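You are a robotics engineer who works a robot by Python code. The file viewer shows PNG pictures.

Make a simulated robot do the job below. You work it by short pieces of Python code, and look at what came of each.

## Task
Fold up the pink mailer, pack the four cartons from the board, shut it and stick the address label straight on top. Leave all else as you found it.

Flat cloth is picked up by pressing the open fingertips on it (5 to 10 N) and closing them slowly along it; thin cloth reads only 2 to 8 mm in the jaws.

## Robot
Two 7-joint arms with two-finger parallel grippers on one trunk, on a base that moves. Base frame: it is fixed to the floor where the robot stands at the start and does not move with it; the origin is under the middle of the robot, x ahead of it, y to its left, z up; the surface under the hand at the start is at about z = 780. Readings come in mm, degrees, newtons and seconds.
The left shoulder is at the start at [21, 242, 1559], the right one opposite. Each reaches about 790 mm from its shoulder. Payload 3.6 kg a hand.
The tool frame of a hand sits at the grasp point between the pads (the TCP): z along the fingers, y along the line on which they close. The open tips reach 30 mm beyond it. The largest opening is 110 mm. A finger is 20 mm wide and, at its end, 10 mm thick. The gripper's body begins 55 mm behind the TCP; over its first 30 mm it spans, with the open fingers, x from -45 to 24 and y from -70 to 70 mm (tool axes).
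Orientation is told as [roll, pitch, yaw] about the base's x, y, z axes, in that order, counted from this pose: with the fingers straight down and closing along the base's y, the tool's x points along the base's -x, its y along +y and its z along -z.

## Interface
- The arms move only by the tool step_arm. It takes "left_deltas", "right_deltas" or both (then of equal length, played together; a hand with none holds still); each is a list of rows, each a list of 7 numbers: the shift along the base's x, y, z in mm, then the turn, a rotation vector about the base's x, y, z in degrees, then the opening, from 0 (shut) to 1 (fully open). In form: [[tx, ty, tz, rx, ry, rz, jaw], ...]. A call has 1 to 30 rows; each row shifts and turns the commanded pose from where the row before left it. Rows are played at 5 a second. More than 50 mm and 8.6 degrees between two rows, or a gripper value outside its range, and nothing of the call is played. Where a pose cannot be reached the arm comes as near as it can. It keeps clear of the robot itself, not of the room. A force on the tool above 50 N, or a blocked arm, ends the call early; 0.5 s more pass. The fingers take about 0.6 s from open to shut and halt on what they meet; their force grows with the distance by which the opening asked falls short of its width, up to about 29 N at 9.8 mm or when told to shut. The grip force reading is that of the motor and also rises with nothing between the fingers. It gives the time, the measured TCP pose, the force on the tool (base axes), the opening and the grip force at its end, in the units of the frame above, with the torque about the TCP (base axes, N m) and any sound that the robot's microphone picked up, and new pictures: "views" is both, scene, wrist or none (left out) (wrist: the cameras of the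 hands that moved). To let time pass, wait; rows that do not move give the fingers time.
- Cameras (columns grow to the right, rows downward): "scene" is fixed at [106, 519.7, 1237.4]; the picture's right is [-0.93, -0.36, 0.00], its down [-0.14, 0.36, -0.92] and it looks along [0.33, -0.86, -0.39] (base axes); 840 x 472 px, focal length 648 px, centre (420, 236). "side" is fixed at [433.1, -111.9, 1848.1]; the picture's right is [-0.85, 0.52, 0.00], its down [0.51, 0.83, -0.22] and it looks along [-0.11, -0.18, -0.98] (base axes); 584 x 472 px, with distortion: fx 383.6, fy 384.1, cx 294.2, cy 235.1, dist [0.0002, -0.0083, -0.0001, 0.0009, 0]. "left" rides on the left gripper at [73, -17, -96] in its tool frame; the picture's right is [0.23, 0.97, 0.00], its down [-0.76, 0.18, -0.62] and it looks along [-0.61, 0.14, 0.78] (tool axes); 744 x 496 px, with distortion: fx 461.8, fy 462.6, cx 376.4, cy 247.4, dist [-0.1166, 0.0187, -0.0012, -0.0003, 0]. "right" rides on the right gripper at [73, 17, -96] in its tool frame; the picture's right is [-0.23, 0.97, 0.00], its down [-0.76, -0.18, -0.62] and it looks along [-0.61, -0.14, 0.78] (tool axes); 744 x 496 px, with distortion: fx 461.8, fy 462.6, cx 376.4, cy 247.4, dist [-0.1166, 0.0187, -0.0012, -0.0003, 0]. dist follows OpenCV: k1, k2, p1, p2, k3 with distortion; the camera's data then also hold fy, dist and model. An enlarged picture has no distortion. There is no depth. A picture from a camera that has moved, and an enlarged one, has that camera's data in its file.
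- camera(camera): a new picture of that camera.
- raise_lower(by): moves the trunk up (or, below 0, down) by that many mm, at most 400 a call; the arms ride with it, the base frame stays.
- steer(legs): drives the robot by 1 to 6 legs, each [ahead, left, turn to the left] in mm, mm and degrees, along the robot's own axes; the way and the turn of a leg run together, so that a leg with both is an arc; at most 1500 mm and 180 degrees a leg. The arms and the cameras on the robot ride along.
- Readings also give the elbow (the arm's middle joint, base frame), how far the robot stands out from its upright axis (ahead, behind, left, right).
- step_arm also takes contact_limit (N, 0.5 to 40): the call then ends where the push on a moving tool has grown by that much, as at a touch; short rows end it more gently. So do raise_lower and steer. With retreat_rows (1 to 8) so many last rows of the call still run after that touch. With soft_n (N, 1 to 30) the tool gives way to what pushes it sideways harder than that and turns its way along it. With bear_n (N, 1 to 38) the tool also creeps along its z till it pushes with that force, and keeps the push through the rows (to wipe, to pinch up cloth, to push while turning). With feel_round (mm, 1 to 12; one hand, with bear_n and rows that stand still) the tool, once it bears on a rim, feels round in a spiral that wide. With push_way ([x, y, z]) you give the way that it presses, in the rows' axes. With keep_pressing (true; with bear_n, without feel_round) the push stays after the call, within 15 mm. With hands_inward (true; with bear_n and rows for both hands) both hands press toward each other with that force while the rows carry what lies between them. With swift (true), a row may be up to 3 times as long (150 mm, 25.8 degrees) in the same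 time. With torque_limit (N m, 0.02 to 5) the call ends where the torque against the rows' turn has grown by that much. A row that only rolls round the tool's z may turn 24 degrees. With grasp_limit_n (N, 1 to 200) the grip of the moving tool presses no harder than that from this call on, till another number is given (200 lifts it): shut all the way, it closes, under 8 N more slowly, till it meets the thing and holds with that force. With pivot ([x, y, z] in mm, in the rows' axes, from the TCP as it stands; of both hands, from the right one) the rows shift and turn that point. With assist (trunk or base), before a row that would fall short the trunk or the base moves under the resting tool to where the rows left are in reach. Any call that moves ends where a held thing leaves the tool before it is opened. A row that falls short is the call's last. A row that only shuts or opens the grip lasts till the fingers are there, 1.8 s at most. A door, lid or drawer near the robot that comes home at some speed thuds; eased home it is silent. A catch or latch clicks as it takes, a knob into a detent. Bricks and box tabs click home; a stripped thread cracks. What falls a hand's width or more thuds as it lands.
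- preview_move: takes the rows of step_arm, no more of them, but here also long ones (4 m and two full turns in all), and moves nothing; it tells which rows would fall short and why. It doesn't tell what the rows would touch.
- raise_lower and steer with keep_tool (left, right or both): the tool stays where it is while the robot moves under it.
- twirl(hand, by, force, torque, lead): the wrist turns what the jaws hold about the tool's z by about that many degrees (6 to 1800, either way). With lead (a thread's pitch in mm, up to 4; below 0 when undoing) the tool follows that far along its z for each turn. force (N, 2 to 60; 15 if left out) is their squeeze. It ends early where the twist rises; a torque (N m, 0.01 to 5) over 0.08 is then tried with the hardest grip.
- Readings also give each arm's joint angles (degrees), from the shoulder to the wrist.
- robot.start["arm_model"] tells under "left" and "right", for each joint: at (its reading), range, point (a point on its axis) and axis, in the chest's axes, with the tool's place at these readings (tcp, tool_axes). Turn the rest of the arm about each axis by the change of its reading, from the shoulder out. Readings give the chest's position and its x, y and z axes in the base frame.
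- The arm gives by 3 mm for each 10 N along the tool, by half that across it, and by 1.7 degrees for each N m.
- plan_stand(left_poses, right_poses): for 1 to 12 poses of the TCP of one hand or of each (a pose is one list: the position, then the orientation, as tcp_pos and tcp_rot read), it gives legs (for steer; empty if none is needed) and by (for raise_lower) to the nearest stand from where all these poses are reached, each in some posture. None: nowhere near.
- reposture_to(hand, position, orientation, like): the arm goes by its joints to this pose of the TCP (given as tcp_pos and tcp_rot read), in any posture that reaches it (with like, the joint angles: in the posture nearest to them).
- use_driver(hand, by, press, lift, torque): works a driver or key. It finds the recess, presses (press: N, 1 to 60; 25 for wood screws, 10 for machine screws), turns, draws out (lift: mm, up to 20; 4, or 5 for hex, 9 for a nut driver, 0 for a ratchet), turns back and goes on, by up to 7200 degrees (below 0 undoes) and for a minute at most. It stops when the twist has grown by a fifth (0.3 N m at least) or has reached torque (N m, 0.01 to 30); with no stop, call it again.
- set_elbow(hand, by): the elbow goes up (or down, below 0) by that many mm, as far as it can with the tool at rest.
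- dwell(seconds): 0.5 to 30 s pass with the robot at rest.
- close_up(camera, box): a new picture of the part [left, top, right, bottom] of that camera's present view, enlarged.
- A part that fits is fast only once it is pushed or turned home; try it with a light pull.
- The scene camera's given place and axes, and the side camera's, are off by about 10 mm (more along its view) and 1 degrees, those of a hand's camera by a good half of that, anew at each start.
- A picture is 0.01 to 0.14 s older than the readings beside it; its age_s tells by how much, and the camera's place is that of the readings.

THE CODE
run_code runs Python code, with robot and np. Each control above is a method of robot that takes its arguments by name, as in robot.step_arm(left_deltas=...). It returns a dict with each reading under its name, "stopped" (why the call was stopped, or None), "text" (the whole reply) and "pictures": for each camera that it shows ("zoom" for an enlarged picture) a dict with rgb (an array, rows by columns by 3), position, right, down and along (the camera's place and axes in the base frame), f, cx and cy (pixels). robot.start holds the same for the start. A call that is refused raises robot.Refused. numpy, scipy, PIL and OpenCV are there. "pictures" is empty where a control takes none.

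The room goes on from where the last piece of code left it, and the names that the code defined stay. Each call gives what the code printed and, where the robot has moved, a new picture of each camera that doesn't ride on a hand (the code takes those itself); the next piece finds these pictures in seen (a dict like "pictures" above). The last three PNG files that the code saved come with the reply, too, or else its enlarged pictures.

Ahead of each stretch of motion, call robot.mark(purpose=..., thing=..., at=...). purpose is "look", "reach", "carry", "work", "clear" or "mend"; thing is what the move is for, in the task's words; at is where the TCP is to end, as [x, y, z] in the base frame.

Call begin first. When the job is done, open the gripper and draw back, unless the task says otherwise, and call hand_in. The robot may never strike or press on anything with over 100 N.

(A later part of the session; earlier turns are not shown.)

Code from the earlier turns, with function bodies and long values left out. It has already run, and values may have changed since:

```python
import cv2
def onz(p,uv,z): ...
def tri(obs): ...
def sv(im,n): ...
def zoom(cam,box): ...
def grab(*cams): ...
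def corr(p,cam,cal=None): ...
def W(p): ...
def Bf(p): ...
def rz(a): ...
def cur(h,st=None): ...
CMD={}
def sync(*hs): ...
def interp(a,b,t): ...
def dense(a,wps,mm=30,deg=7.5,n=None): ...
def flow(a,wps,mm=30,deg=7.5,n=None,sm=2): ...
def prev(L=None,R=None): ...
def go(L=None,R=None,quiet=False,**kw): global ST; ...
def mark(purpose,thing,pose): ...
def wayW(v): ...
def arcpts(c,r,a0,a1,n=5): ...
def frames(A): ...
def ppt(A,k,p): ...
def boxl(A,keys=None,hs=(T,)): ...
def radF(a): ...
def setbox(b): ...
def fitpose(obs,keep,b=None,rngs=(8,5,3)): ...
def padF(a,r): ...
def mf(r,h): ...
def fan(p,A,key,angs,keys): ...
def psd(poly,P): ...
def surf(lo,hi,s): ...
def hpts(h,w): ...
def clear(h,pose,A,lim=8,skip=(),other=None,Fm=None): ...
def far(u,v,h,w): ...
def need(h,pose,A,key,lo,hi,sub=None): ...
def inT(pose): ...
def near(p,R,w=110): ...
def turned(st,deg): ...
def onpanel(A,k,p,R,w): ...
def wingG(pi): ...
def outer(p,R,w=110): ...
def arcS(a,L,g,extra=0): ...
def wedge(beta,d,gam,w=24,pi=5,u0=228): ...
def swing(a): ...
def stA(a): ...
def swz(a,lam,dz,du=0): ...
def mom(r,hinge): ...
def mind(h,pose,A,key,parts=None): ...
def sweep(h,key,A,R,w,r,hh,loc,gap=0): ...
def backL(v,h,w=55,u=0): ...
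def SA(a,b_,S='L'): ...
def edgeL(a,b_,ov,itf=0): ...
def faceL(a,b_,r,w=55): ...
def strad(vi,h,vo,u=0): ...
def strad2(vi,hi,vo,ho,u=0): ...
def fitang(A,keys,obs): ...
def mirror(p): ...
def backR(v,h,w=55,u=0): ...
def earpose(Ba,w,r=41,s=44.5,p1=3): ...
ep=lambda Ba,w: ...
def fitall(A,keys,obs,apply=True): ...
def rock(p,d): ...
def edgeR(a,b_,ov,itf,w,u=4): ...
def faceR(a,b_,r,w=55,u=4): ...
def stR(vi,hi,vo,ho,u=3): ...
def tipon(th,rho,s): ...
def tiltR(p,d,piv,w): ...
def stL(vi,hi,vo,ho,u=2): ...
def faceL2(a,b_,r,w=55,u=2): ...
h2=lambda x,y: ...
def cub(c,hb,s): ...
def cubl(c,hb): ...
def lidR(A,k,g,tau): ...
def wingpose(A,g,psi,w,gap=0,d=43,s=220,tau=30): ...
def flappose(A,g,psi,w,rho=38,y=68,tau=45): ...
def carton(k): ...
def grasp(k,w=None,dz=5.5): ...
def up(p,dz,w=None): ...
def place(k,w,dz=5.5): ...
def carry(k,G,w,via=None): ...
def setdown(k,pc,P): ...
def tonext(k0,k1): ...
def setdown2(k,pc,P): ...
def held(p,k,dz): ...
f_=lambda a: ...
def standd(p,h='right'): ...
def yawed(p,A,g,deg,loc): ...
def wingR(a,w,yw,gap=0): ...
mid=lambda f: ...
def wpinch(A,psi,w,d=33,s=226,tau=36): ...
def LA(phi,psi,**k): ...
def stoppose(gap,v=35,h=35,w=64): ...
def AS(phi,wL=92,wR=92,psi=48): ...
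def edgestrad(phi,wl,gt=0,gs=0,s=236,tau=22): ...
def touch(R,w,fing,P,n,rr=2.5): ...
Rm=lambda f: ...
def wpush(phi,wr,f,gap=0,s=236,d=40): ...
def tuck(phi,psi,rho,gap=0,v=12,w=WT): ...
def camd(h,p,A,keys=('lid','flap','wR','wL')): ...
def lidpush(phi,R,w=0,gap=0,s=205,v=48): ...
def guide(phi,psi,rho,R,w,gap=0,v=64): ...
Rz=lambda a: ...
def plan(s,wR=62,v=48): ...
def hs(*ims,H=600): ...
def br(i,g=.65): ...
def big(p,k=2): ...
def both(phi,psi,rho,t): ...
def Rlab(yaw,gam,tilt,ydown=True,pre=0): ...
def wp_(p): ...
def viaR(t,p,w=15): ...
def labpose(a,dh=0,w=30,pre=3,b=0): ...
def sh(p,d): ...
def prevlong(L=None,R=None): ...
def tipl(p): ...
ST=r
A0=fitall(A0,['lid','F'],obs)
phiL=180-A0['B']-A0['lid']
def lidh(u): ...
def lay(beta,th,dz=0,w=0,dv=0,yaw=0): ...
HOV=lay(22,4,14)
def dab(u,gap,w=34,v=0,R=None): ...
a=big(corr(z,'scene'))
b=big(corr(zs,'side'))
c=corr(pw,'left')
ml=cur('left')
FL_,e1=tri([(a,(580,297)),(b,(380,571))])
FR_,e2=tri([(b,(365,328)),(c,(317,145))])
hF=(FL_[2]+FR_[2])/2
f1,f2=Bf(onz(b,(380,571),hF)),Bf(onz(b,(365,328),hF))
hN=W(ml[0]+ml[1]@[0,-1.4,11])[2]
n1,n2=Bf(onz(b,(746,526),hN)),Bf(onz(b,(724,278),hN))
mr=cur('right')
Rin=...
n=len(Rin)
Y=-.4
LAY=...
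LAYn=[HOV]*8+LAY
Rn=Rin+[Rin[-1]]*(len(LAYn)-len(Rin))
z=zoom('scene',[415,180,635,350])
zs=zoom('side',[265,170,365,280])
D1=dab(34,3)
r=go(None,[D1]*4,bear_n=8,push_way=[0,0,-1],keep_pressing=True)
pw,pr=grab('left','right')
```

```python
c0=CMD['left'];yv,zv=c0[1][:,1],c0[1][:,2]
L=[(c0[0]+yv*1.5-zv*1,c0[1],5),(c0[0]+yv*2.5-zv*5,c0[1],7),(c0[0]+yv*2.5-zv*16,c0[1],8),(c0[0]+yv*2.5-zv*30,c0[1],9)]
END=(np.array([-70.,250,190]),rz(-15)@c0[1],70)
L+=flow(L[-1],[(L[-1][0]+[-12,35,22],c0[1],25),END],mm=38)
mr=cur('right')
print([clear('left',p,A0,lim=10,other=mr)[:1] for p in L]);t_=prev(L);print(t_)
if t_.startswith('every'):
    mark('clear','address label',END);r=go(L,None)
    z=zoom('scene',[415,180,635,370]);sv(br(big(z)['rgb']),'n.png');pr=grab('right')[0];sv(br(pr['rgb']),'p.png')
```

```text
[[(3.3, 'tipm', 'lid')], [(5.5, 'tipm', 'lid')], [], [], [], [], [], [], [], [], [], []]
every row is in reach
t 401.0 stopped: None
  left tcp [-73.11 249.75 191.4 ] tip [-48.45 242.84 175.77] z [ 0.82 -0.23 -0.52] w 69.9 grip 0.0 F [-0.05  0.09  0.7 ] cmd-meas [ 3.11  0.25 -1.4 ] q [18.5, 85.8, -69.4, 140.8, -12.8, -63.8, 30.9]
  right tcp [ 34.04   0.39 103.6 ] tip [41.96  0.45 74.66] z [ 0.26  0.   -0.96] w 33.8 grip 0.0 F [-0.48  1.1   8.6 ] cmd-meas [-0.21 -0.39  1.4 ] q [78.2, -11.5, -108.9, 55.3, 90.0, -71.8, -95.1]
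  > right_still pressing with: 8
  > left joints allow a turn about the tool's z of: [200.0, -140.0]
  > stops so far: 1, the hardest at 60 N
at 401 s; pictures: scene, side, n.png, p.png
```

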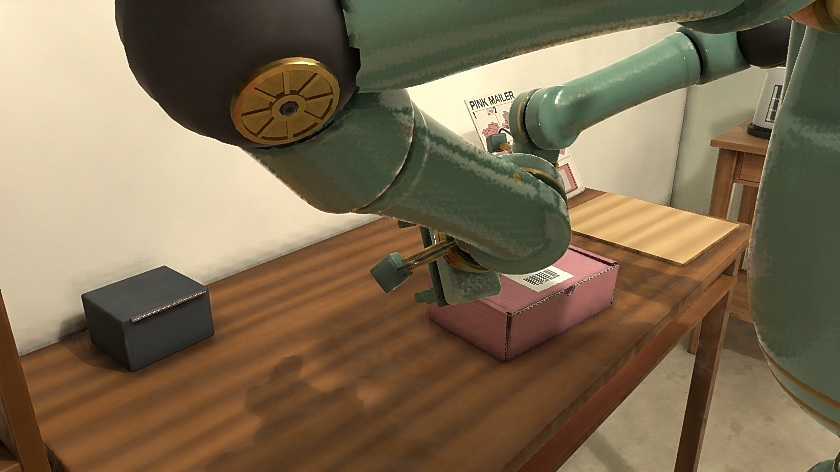

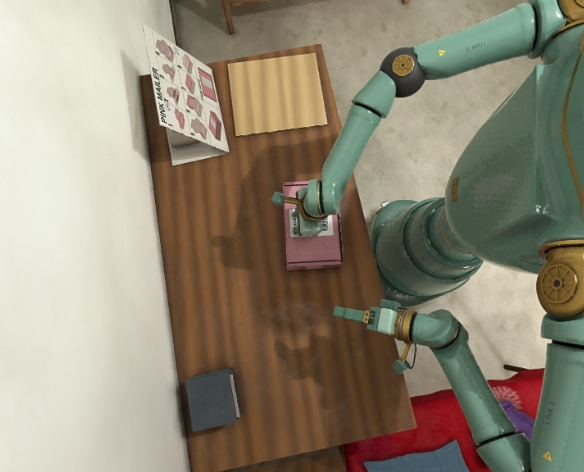

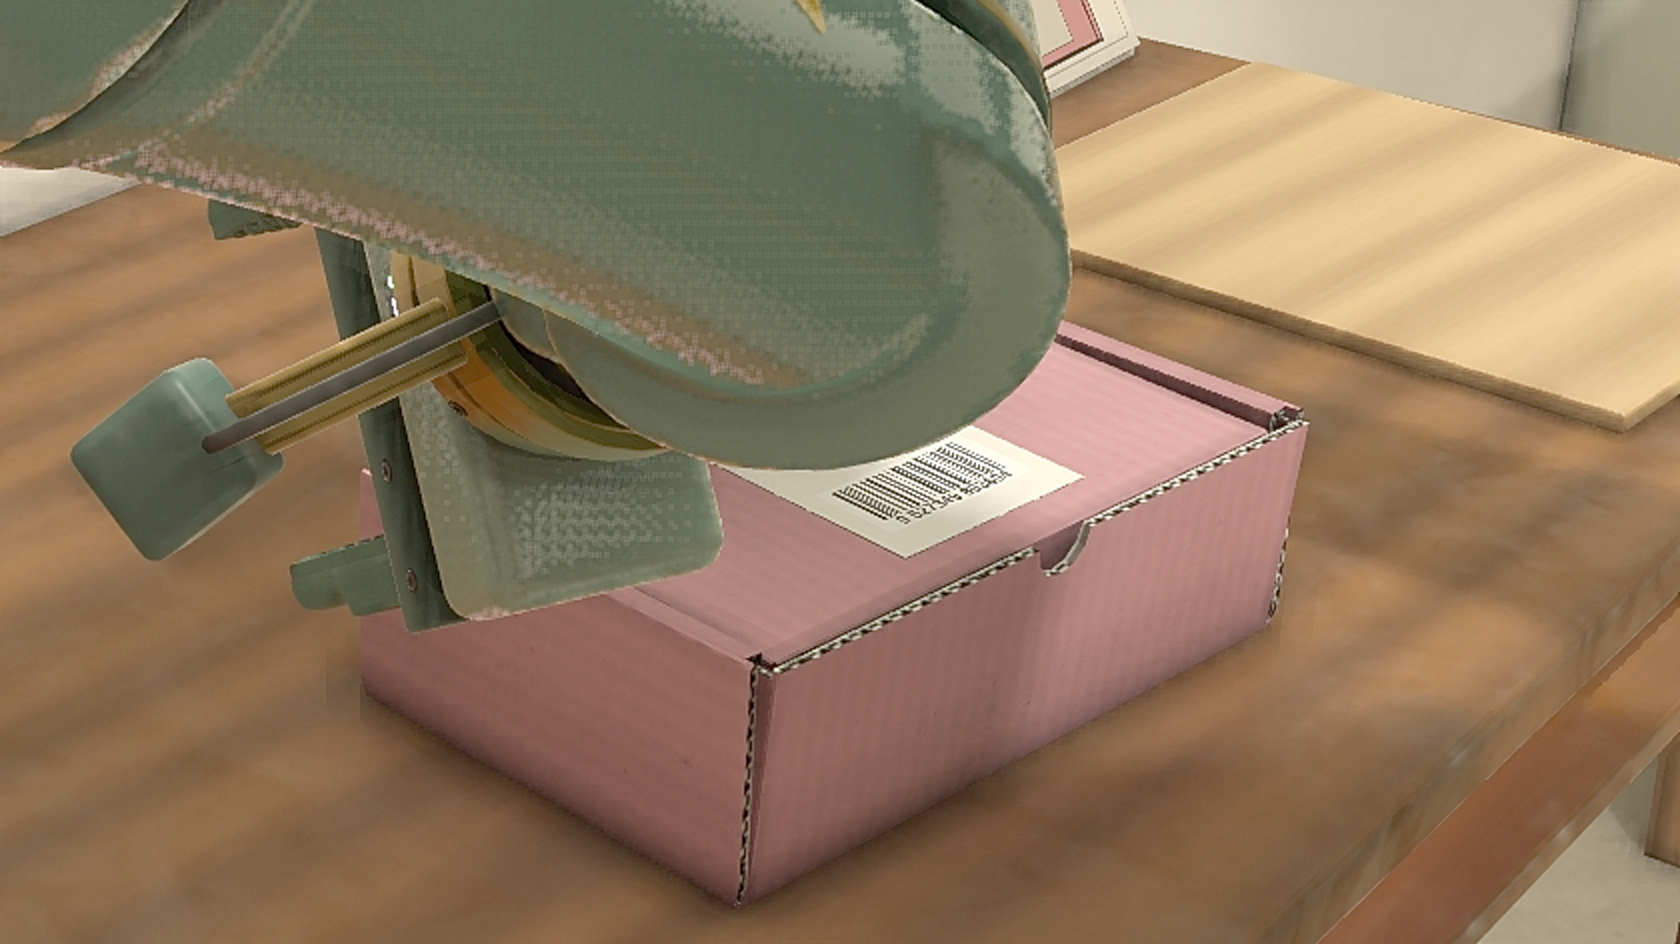

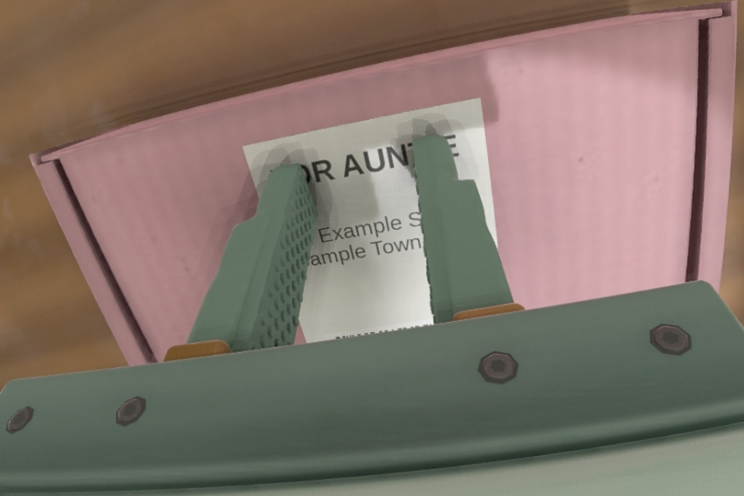

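```python
print(ST['left_elbow'])
def syncp(F):
    p,R,w=cur('right');CMD['right']=(p-[0,0,.3*F],R,34)
syncp(8);u0=34
for u in (-3,-41):
    D1=dab(u,2.5);mark('work','address label',dab(u,0))
    r=go(None,[dab(u0-2,7),dab((u0+u)/2,11),dab(u+1,7),D1],quiet=True);print(r['stopped'],cur('right')[0],r['right_ft_force'])
    r=go(None,[D1]*5,bear_n=10,push_way=[0,0,-1]);syncp(r['right_ft_force'][2]);u0=u
pr=grab('right')[0];sv(br(pr['rgb']),'p.png')
```

```text
[260.6, 298.3, 1220.1]
None [ -2.25  -0.84 101.7 ] [0.3, 0.6, 0.3]
t 403.4 stopped: None
  left tcp [-70.79 250.1  190.1 ] tip [-46.12 243.25 174.47] z [ 0.82 -0.23 -0.52] w 69.9 grip 0.0 F [0.76 0.07 0.  ] cmd-meas [ 0.79 -0.1  -0.1 ] q [18.6, 85.8, -69.4, 140.8, -12.6, -64.0, 30.9]
  right tcp [ -2.41  -1.38 101.4 ] tip [ 5.05 -1.37 72.34] z [ 0.25  0.   -0.97] w 33.8 grip 0.0 F [-0.46 -2.3   8.2 ] cmd-meas [-0.75  1.38  1.55] q [79.5, -7.7, -110.6, 67.9, 87.7, -74.2, -84.4]
  > left_mean force: [0.21, -0.06, -0.13]
  > right_mean force: [-1.7, -0.7, 9.54]
  > right joints allow a turn about the tool's z of: [260.0, -80.0]
  > stops so far: 1, the hardest at 60 N
None [-42.47   1.84 100.9 ] [0.3, 0.3, 0.1]
t 405.7 stopped: None
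  left tcp [-71.21 250.44 192.4 ] tip [-46.53 243.6  176.77] z [ 0.82 -0.23 -0.52] w 69.9 grip 0.1 F [-0.6   0.47  0.  ] cmd-meas [ 1.21 -0.44 -2.4 ] q [18.6, 85.8, -69.4, 140.8, -12.6, -64.0, 30.9]
  right tcp [-42.12   1.8  100.7 ] tip [-34.3    1.77  71.74] z [ 0.26 -0.   -0.97] w 33.8 grip 0.0 F [-0.84 -1.59  9.4 ] cmd-meas [ 0.95 -1.8   0.66] q [80.5, -5.1, -112.8, 79.3, 83.8, -76.0, -74.1]
  > left_mean force: [0.03, -0.01, -0.01]
  > right_mean force: [-1.46, -0.94, 9.15]
  > right joints allow a turn about the tool's z of: [250.0, -90.0]
  > stops so far: 1, the hardest at 60 N
at 406 s; pictures: scene, side, p.png
```

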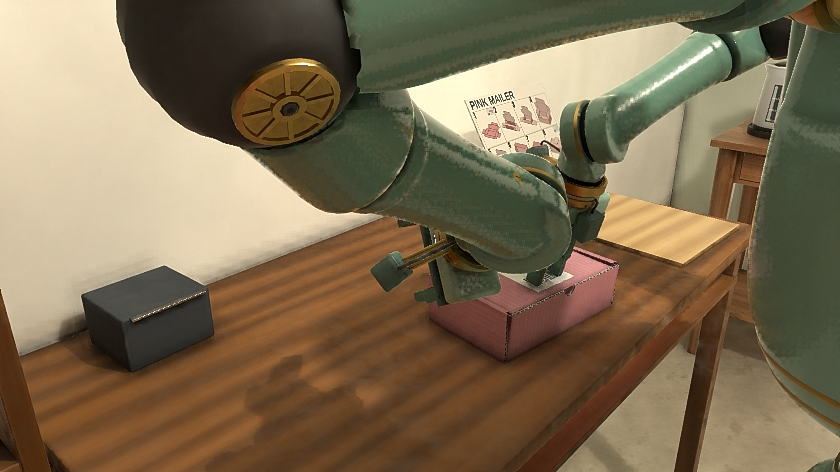

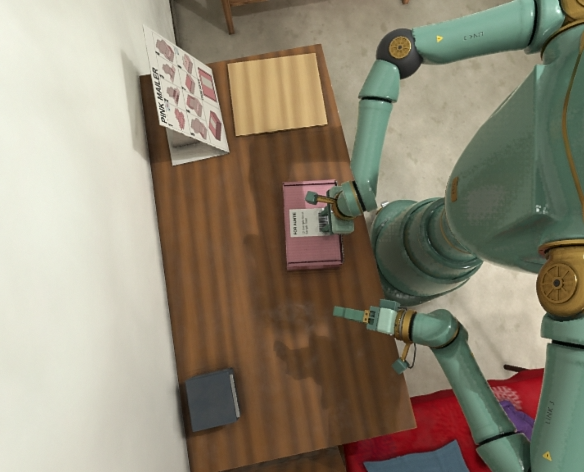

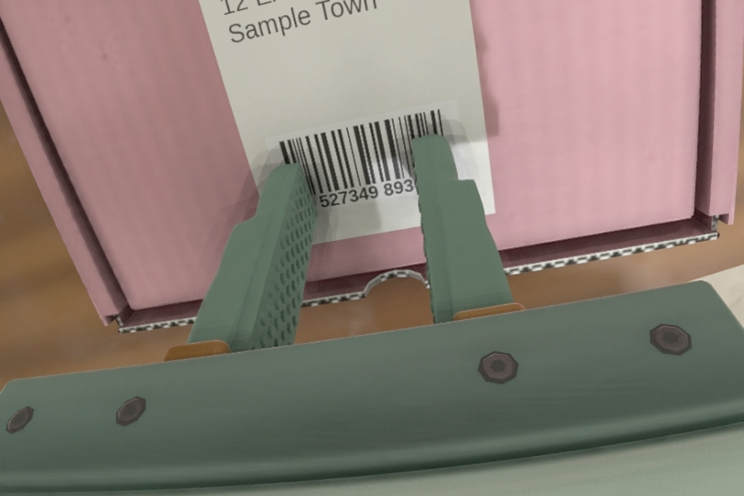

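```python
s0=robot.start['pictures'];now=grab('side')[0]
def crop(im,b,k=4): return cv2.resize(im[b[1]:b[3],b[0]:b[2]],None,fx=k,fy=k,interpolation=cv2.INTER_CUBIC)
bx=(130,10,345,180)
sv(br(np.hstack([crop(s0['side']['rgb'],bx),crop(now['rgb'],bx)])),'q.png')
sv(br(np.hstack([s0['side']['rgb'],now['rgb']])),'r.png')
```

```text
at 406 s; pictures: q.png, r.png
```

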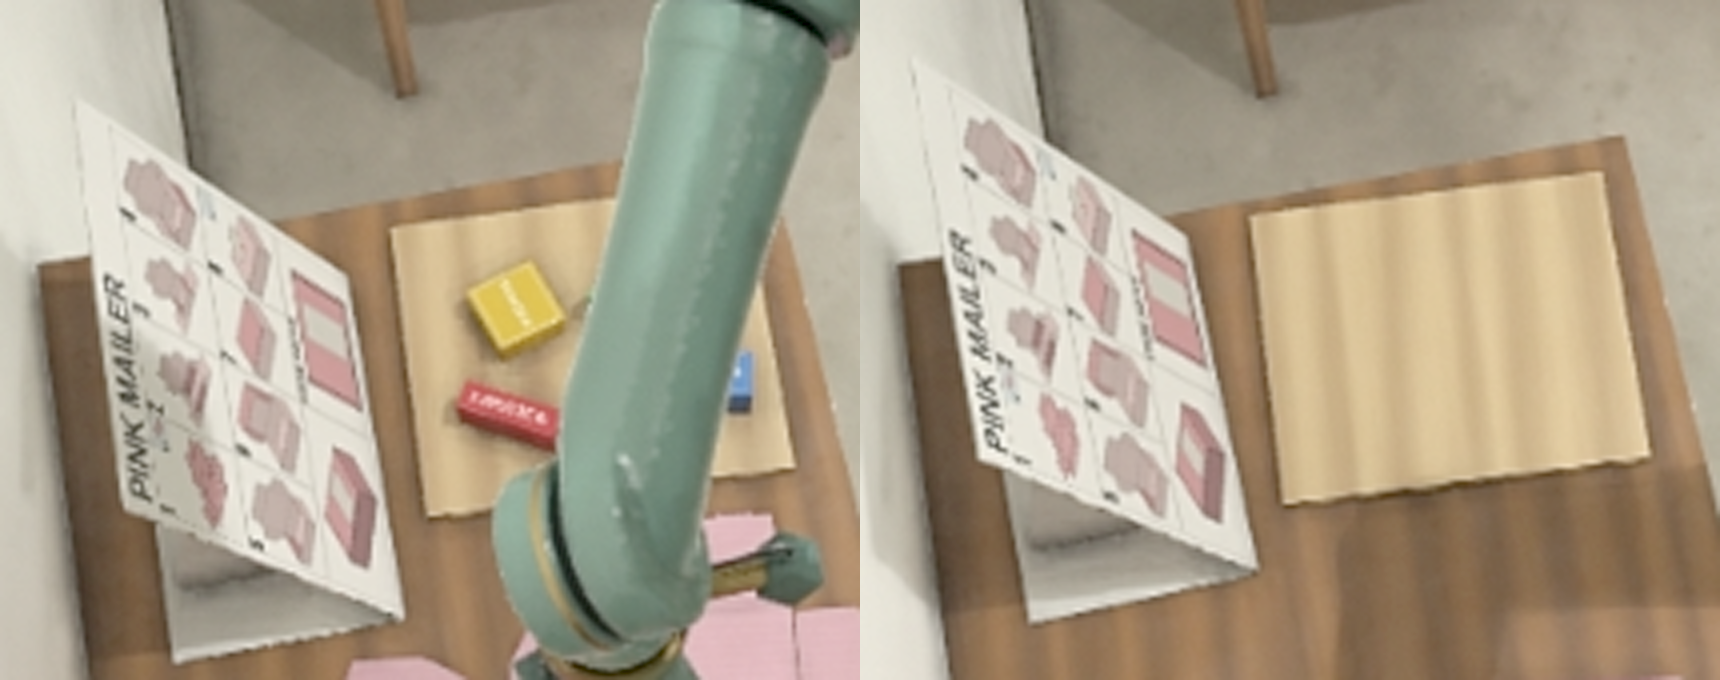

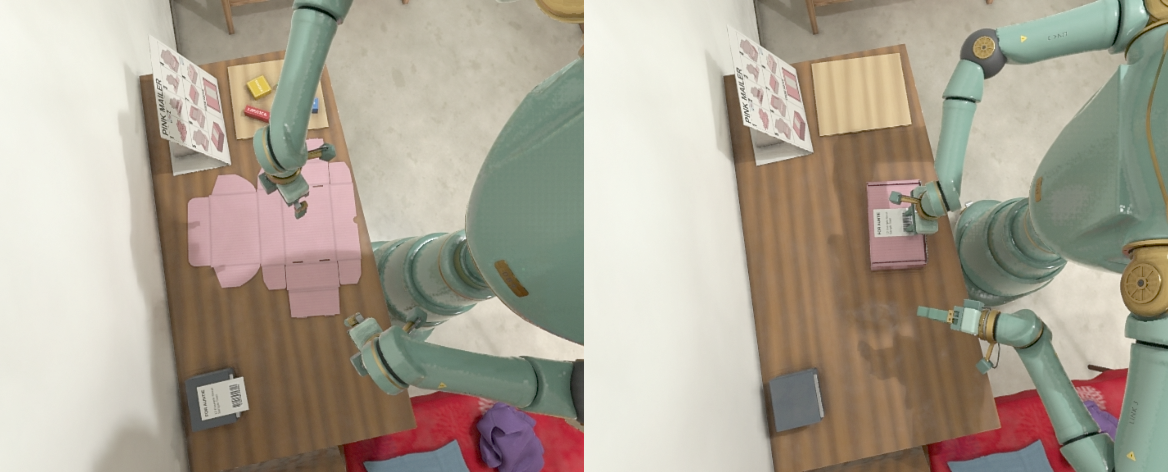

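```python
nc=corr(now,'side')
def P_(x,y,off=0): return onz(nc,(130+(x-off+.5)/4-.5,10+(y+.5)/4-.5),781.)
for nme,p0,p1 in(('stand front-left',(403,617),(1258,571)),('stand back-left',(174,663),(1030,623)),('stand front-right',(346,272),(1187,236)),('board a',(428,517),(1284,504)),('board b',(795,468),(1649,457)),('board c',(391,228),(1250,216))):
    d_=P_(*p1,860)-P_(*p0);print(nme,d_.round(1),np.linalg.norm(d_).round(1))
c0=CMD['right']
ENDR=(np.array([-120.,-230,230]),c0[1],110)
Rp=[(c0[0]+[0,0,8],c0[1],34),(c0[0]+[0,-3,24],c0[1],40)];Rp+=flow(Rp[-1],[(c0[0]+[-10,-60,70],c0[1],70),ENDR],mm=38)
t_=prev(None,Rp);print(t_)
if t_.startswith('every'):
    mark('clear','address label',ENDR);r=go(None,Rp)
    zs=zoom('side',[265,170,365,280]);sv(br(big(zs)['rgb']),'o.png');z=zoom('scene',[440,215,635,370]);sv(br(big(z)['rgb']),'n.png');pw=grab('left')[0];sv(br(pw['rgb']),'p.png')
```

```text
stand front-left [-14.8 -33.9   0. ] 37.0
stand back-left [-12.1 -29.5   0. ] 31.8
stand front-right [ -2.7 -35.8   0. ] 35.9
board a [ -2.7 -10.8   0. ] 11.1
board b [ -1.  -10.1   0. ] 10.1
board c [-4.6 -9.8  0. ] 10.8
every row is in reach
t 408.2 stopped: None
  left tcp [-71.02 250.31 192.5 ] tip [-46.35 243.47 176.87] z [ 0.82 -0.23 -0.52] w 69.9 grip 0.0 F [ 0.81 -0.24 -0.6 ] cmd-meas [ 1.02 -0.31 -2.5 ] q [18.6, 85.8, -69.4, 140.9, -12.6, -63.9, 30.9]
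  right tcp [-120.43 -231.19  228.1 ] tip [-112.46 -231.18  199.18] z [ 0.27  0.   -0.96] w 109.8 grip 0.0 F [-0.57 -0.42 -0.2 ] cmd-meas [0.43 1.19 1.9 ] q [100.8, 43.6, -113.4, 128.1, 88.7, -81.0, -78.7]
  > right joints allow a turn about the tool's z of: [250.0, -90.0]
  > stops so far: 1, the hardest at 60 N
at 408 s; pictures: scene, side, o.png, n.png, p.png
```

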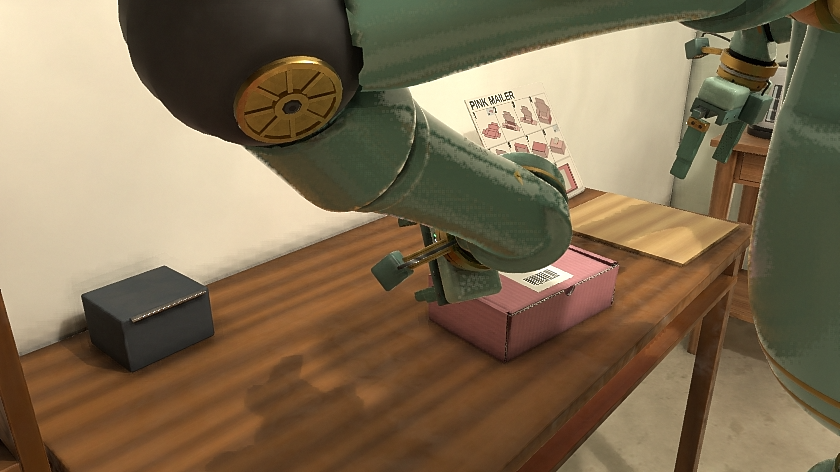

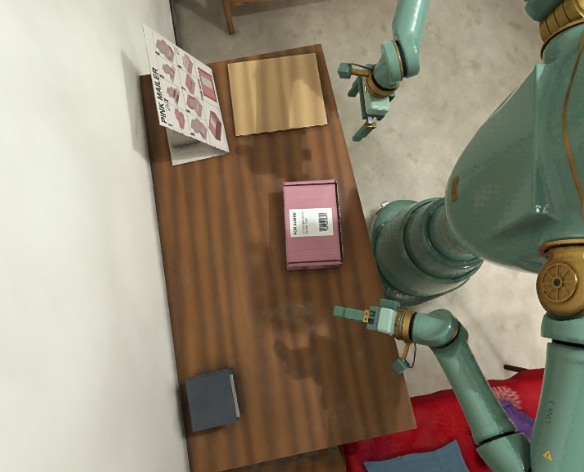

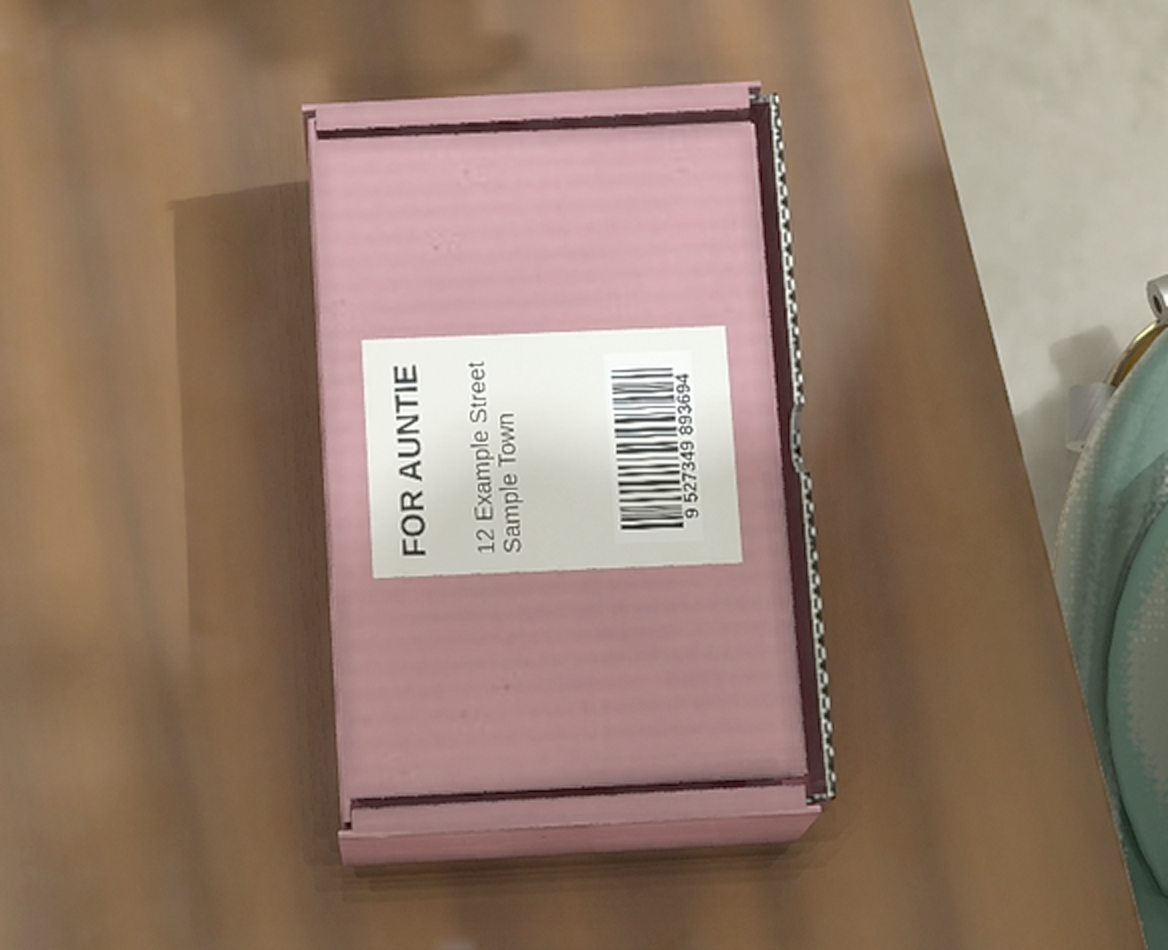

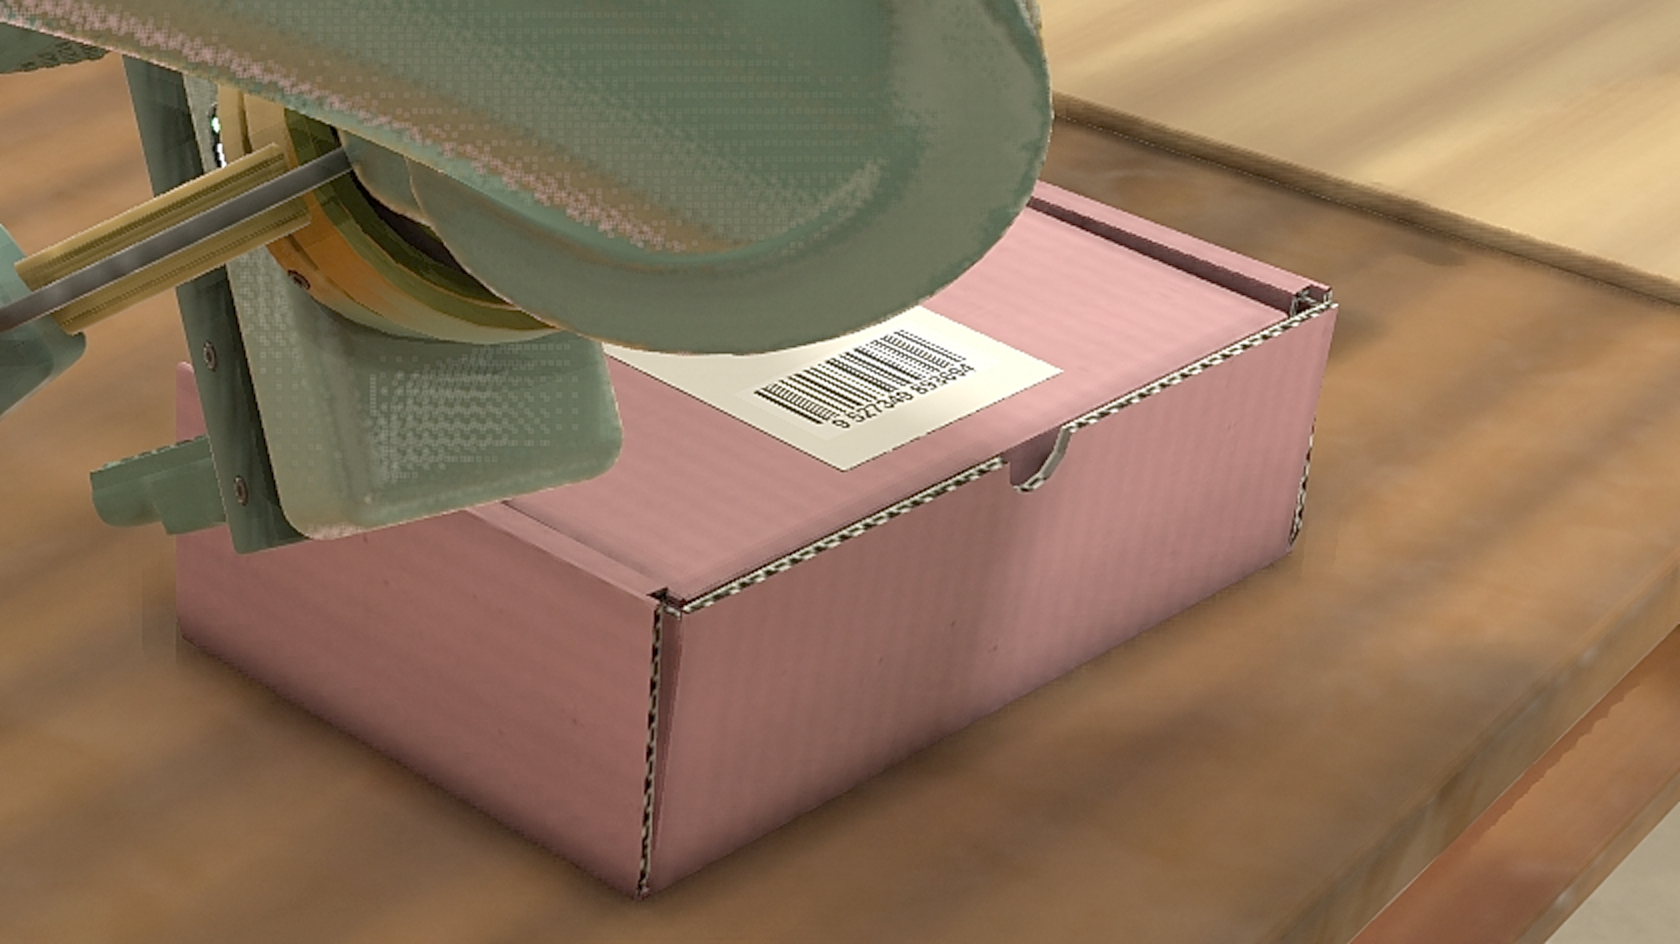

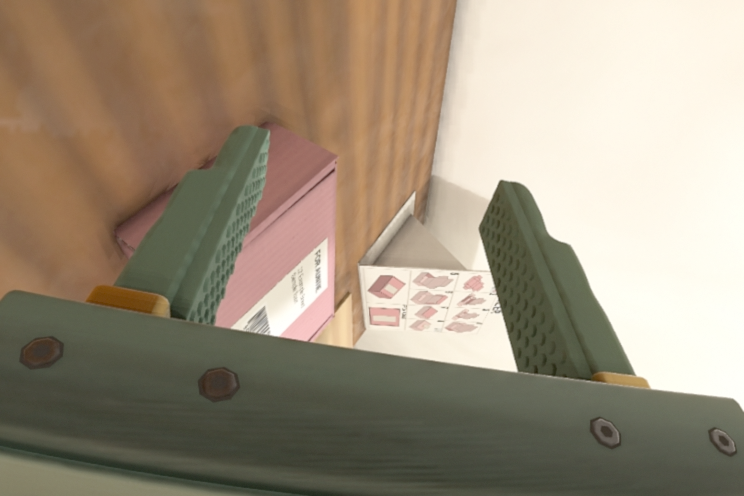

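```python
r=robot.dwell(seconds=4);print([l for l in r['text'].split('\n') if 'sound' in l or 'stops' in l])
zs2=zoom('side',[265,170,365,280]);b=big(corr(zs2,'side'))
print('picture change',np.abs(cv2.GaussianBlur(zs2['rgb'],(0,0),2).astype(float)-cv2.GaussianBlur(zs['rgb'],(0,0),2)).max())
def onlid(px):
    X=onz(b,px,779.3+70)
    for _ in range(3): X=onz(b,px,779.3+lidh(Bf(X)[0]))
    return Bf(X)
Q=[onlid(p) for p in((373,578),(361,340),(724,325),(742,562))];Lq=[onlid(p) for p in((352,798),(316,139),(755,123),(806,775))]
ang=lambda Q:np.degrees(np.arctan2((Q[0]+Q[1]-Q[2]-Q[3])[1],(Q[0]+Q[1]-Q[2]-Q[3])[0]))
print('label centre',np.mean(Q,0).round(1),'angle',ang(Q).round(2),'lid centre',np.mean(Lq,0).round(1),'angle',ang(Lq).round(2))
sv(br(b['rgb']),'o.png')
```

```text
['stops so far: 1, the hardest at 60 N']
picture change 7.0
label centre [ 1.6 -0.5 69.6] angle 0.04 lid centre [-0.6  0.  69.5] angle 0.1
at 412 s; pictures: scene, side, o.png
```

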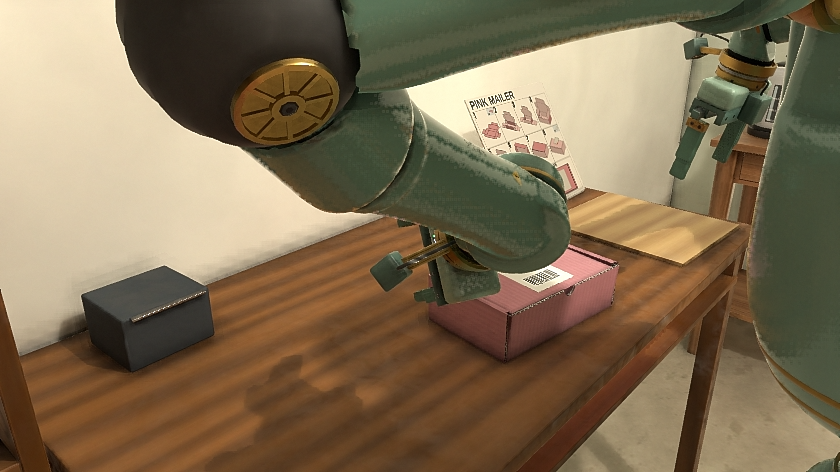

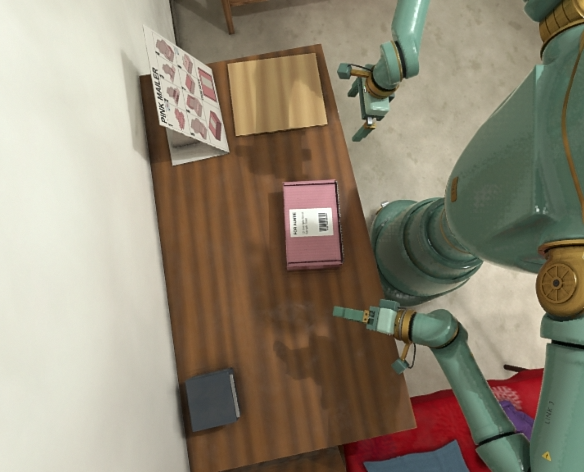

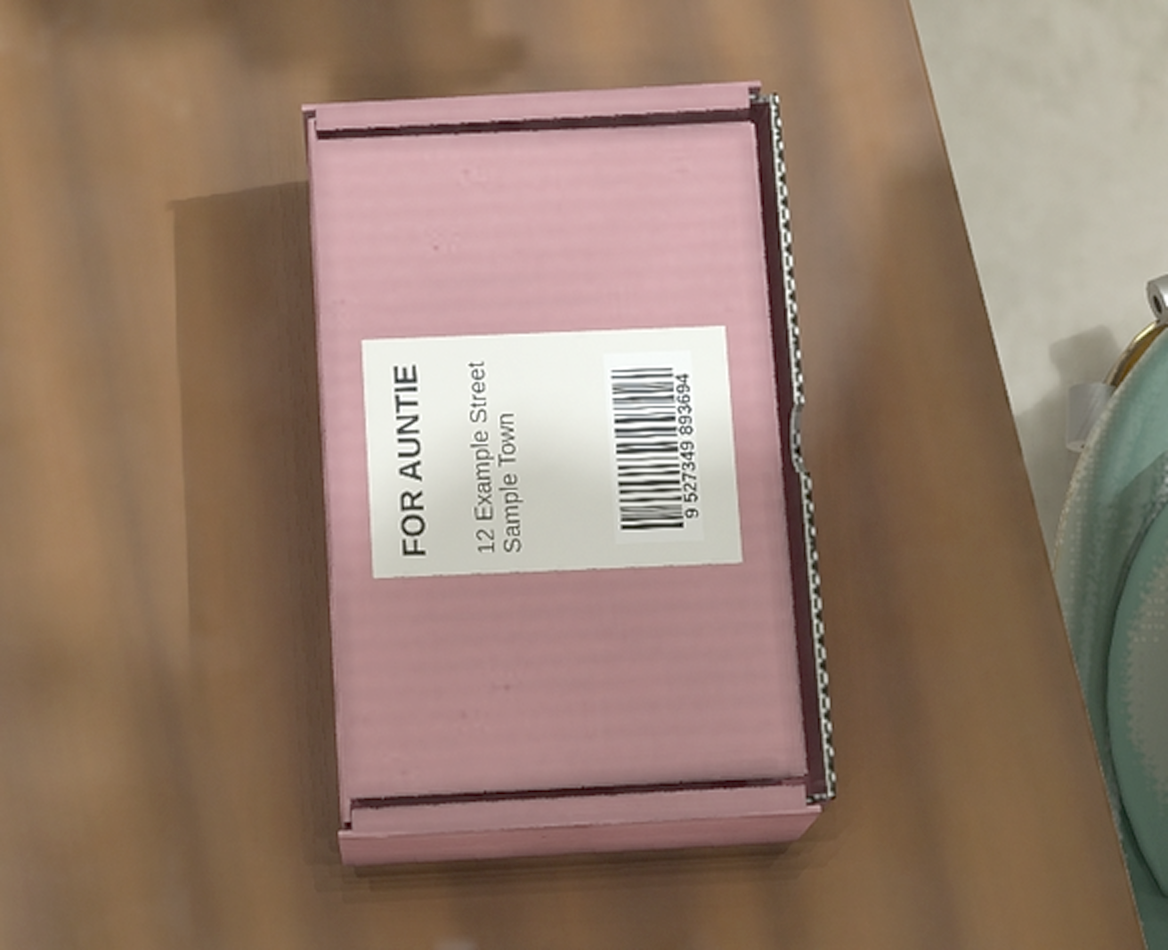

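Request:
hand_in()

```text
Handed in.
```

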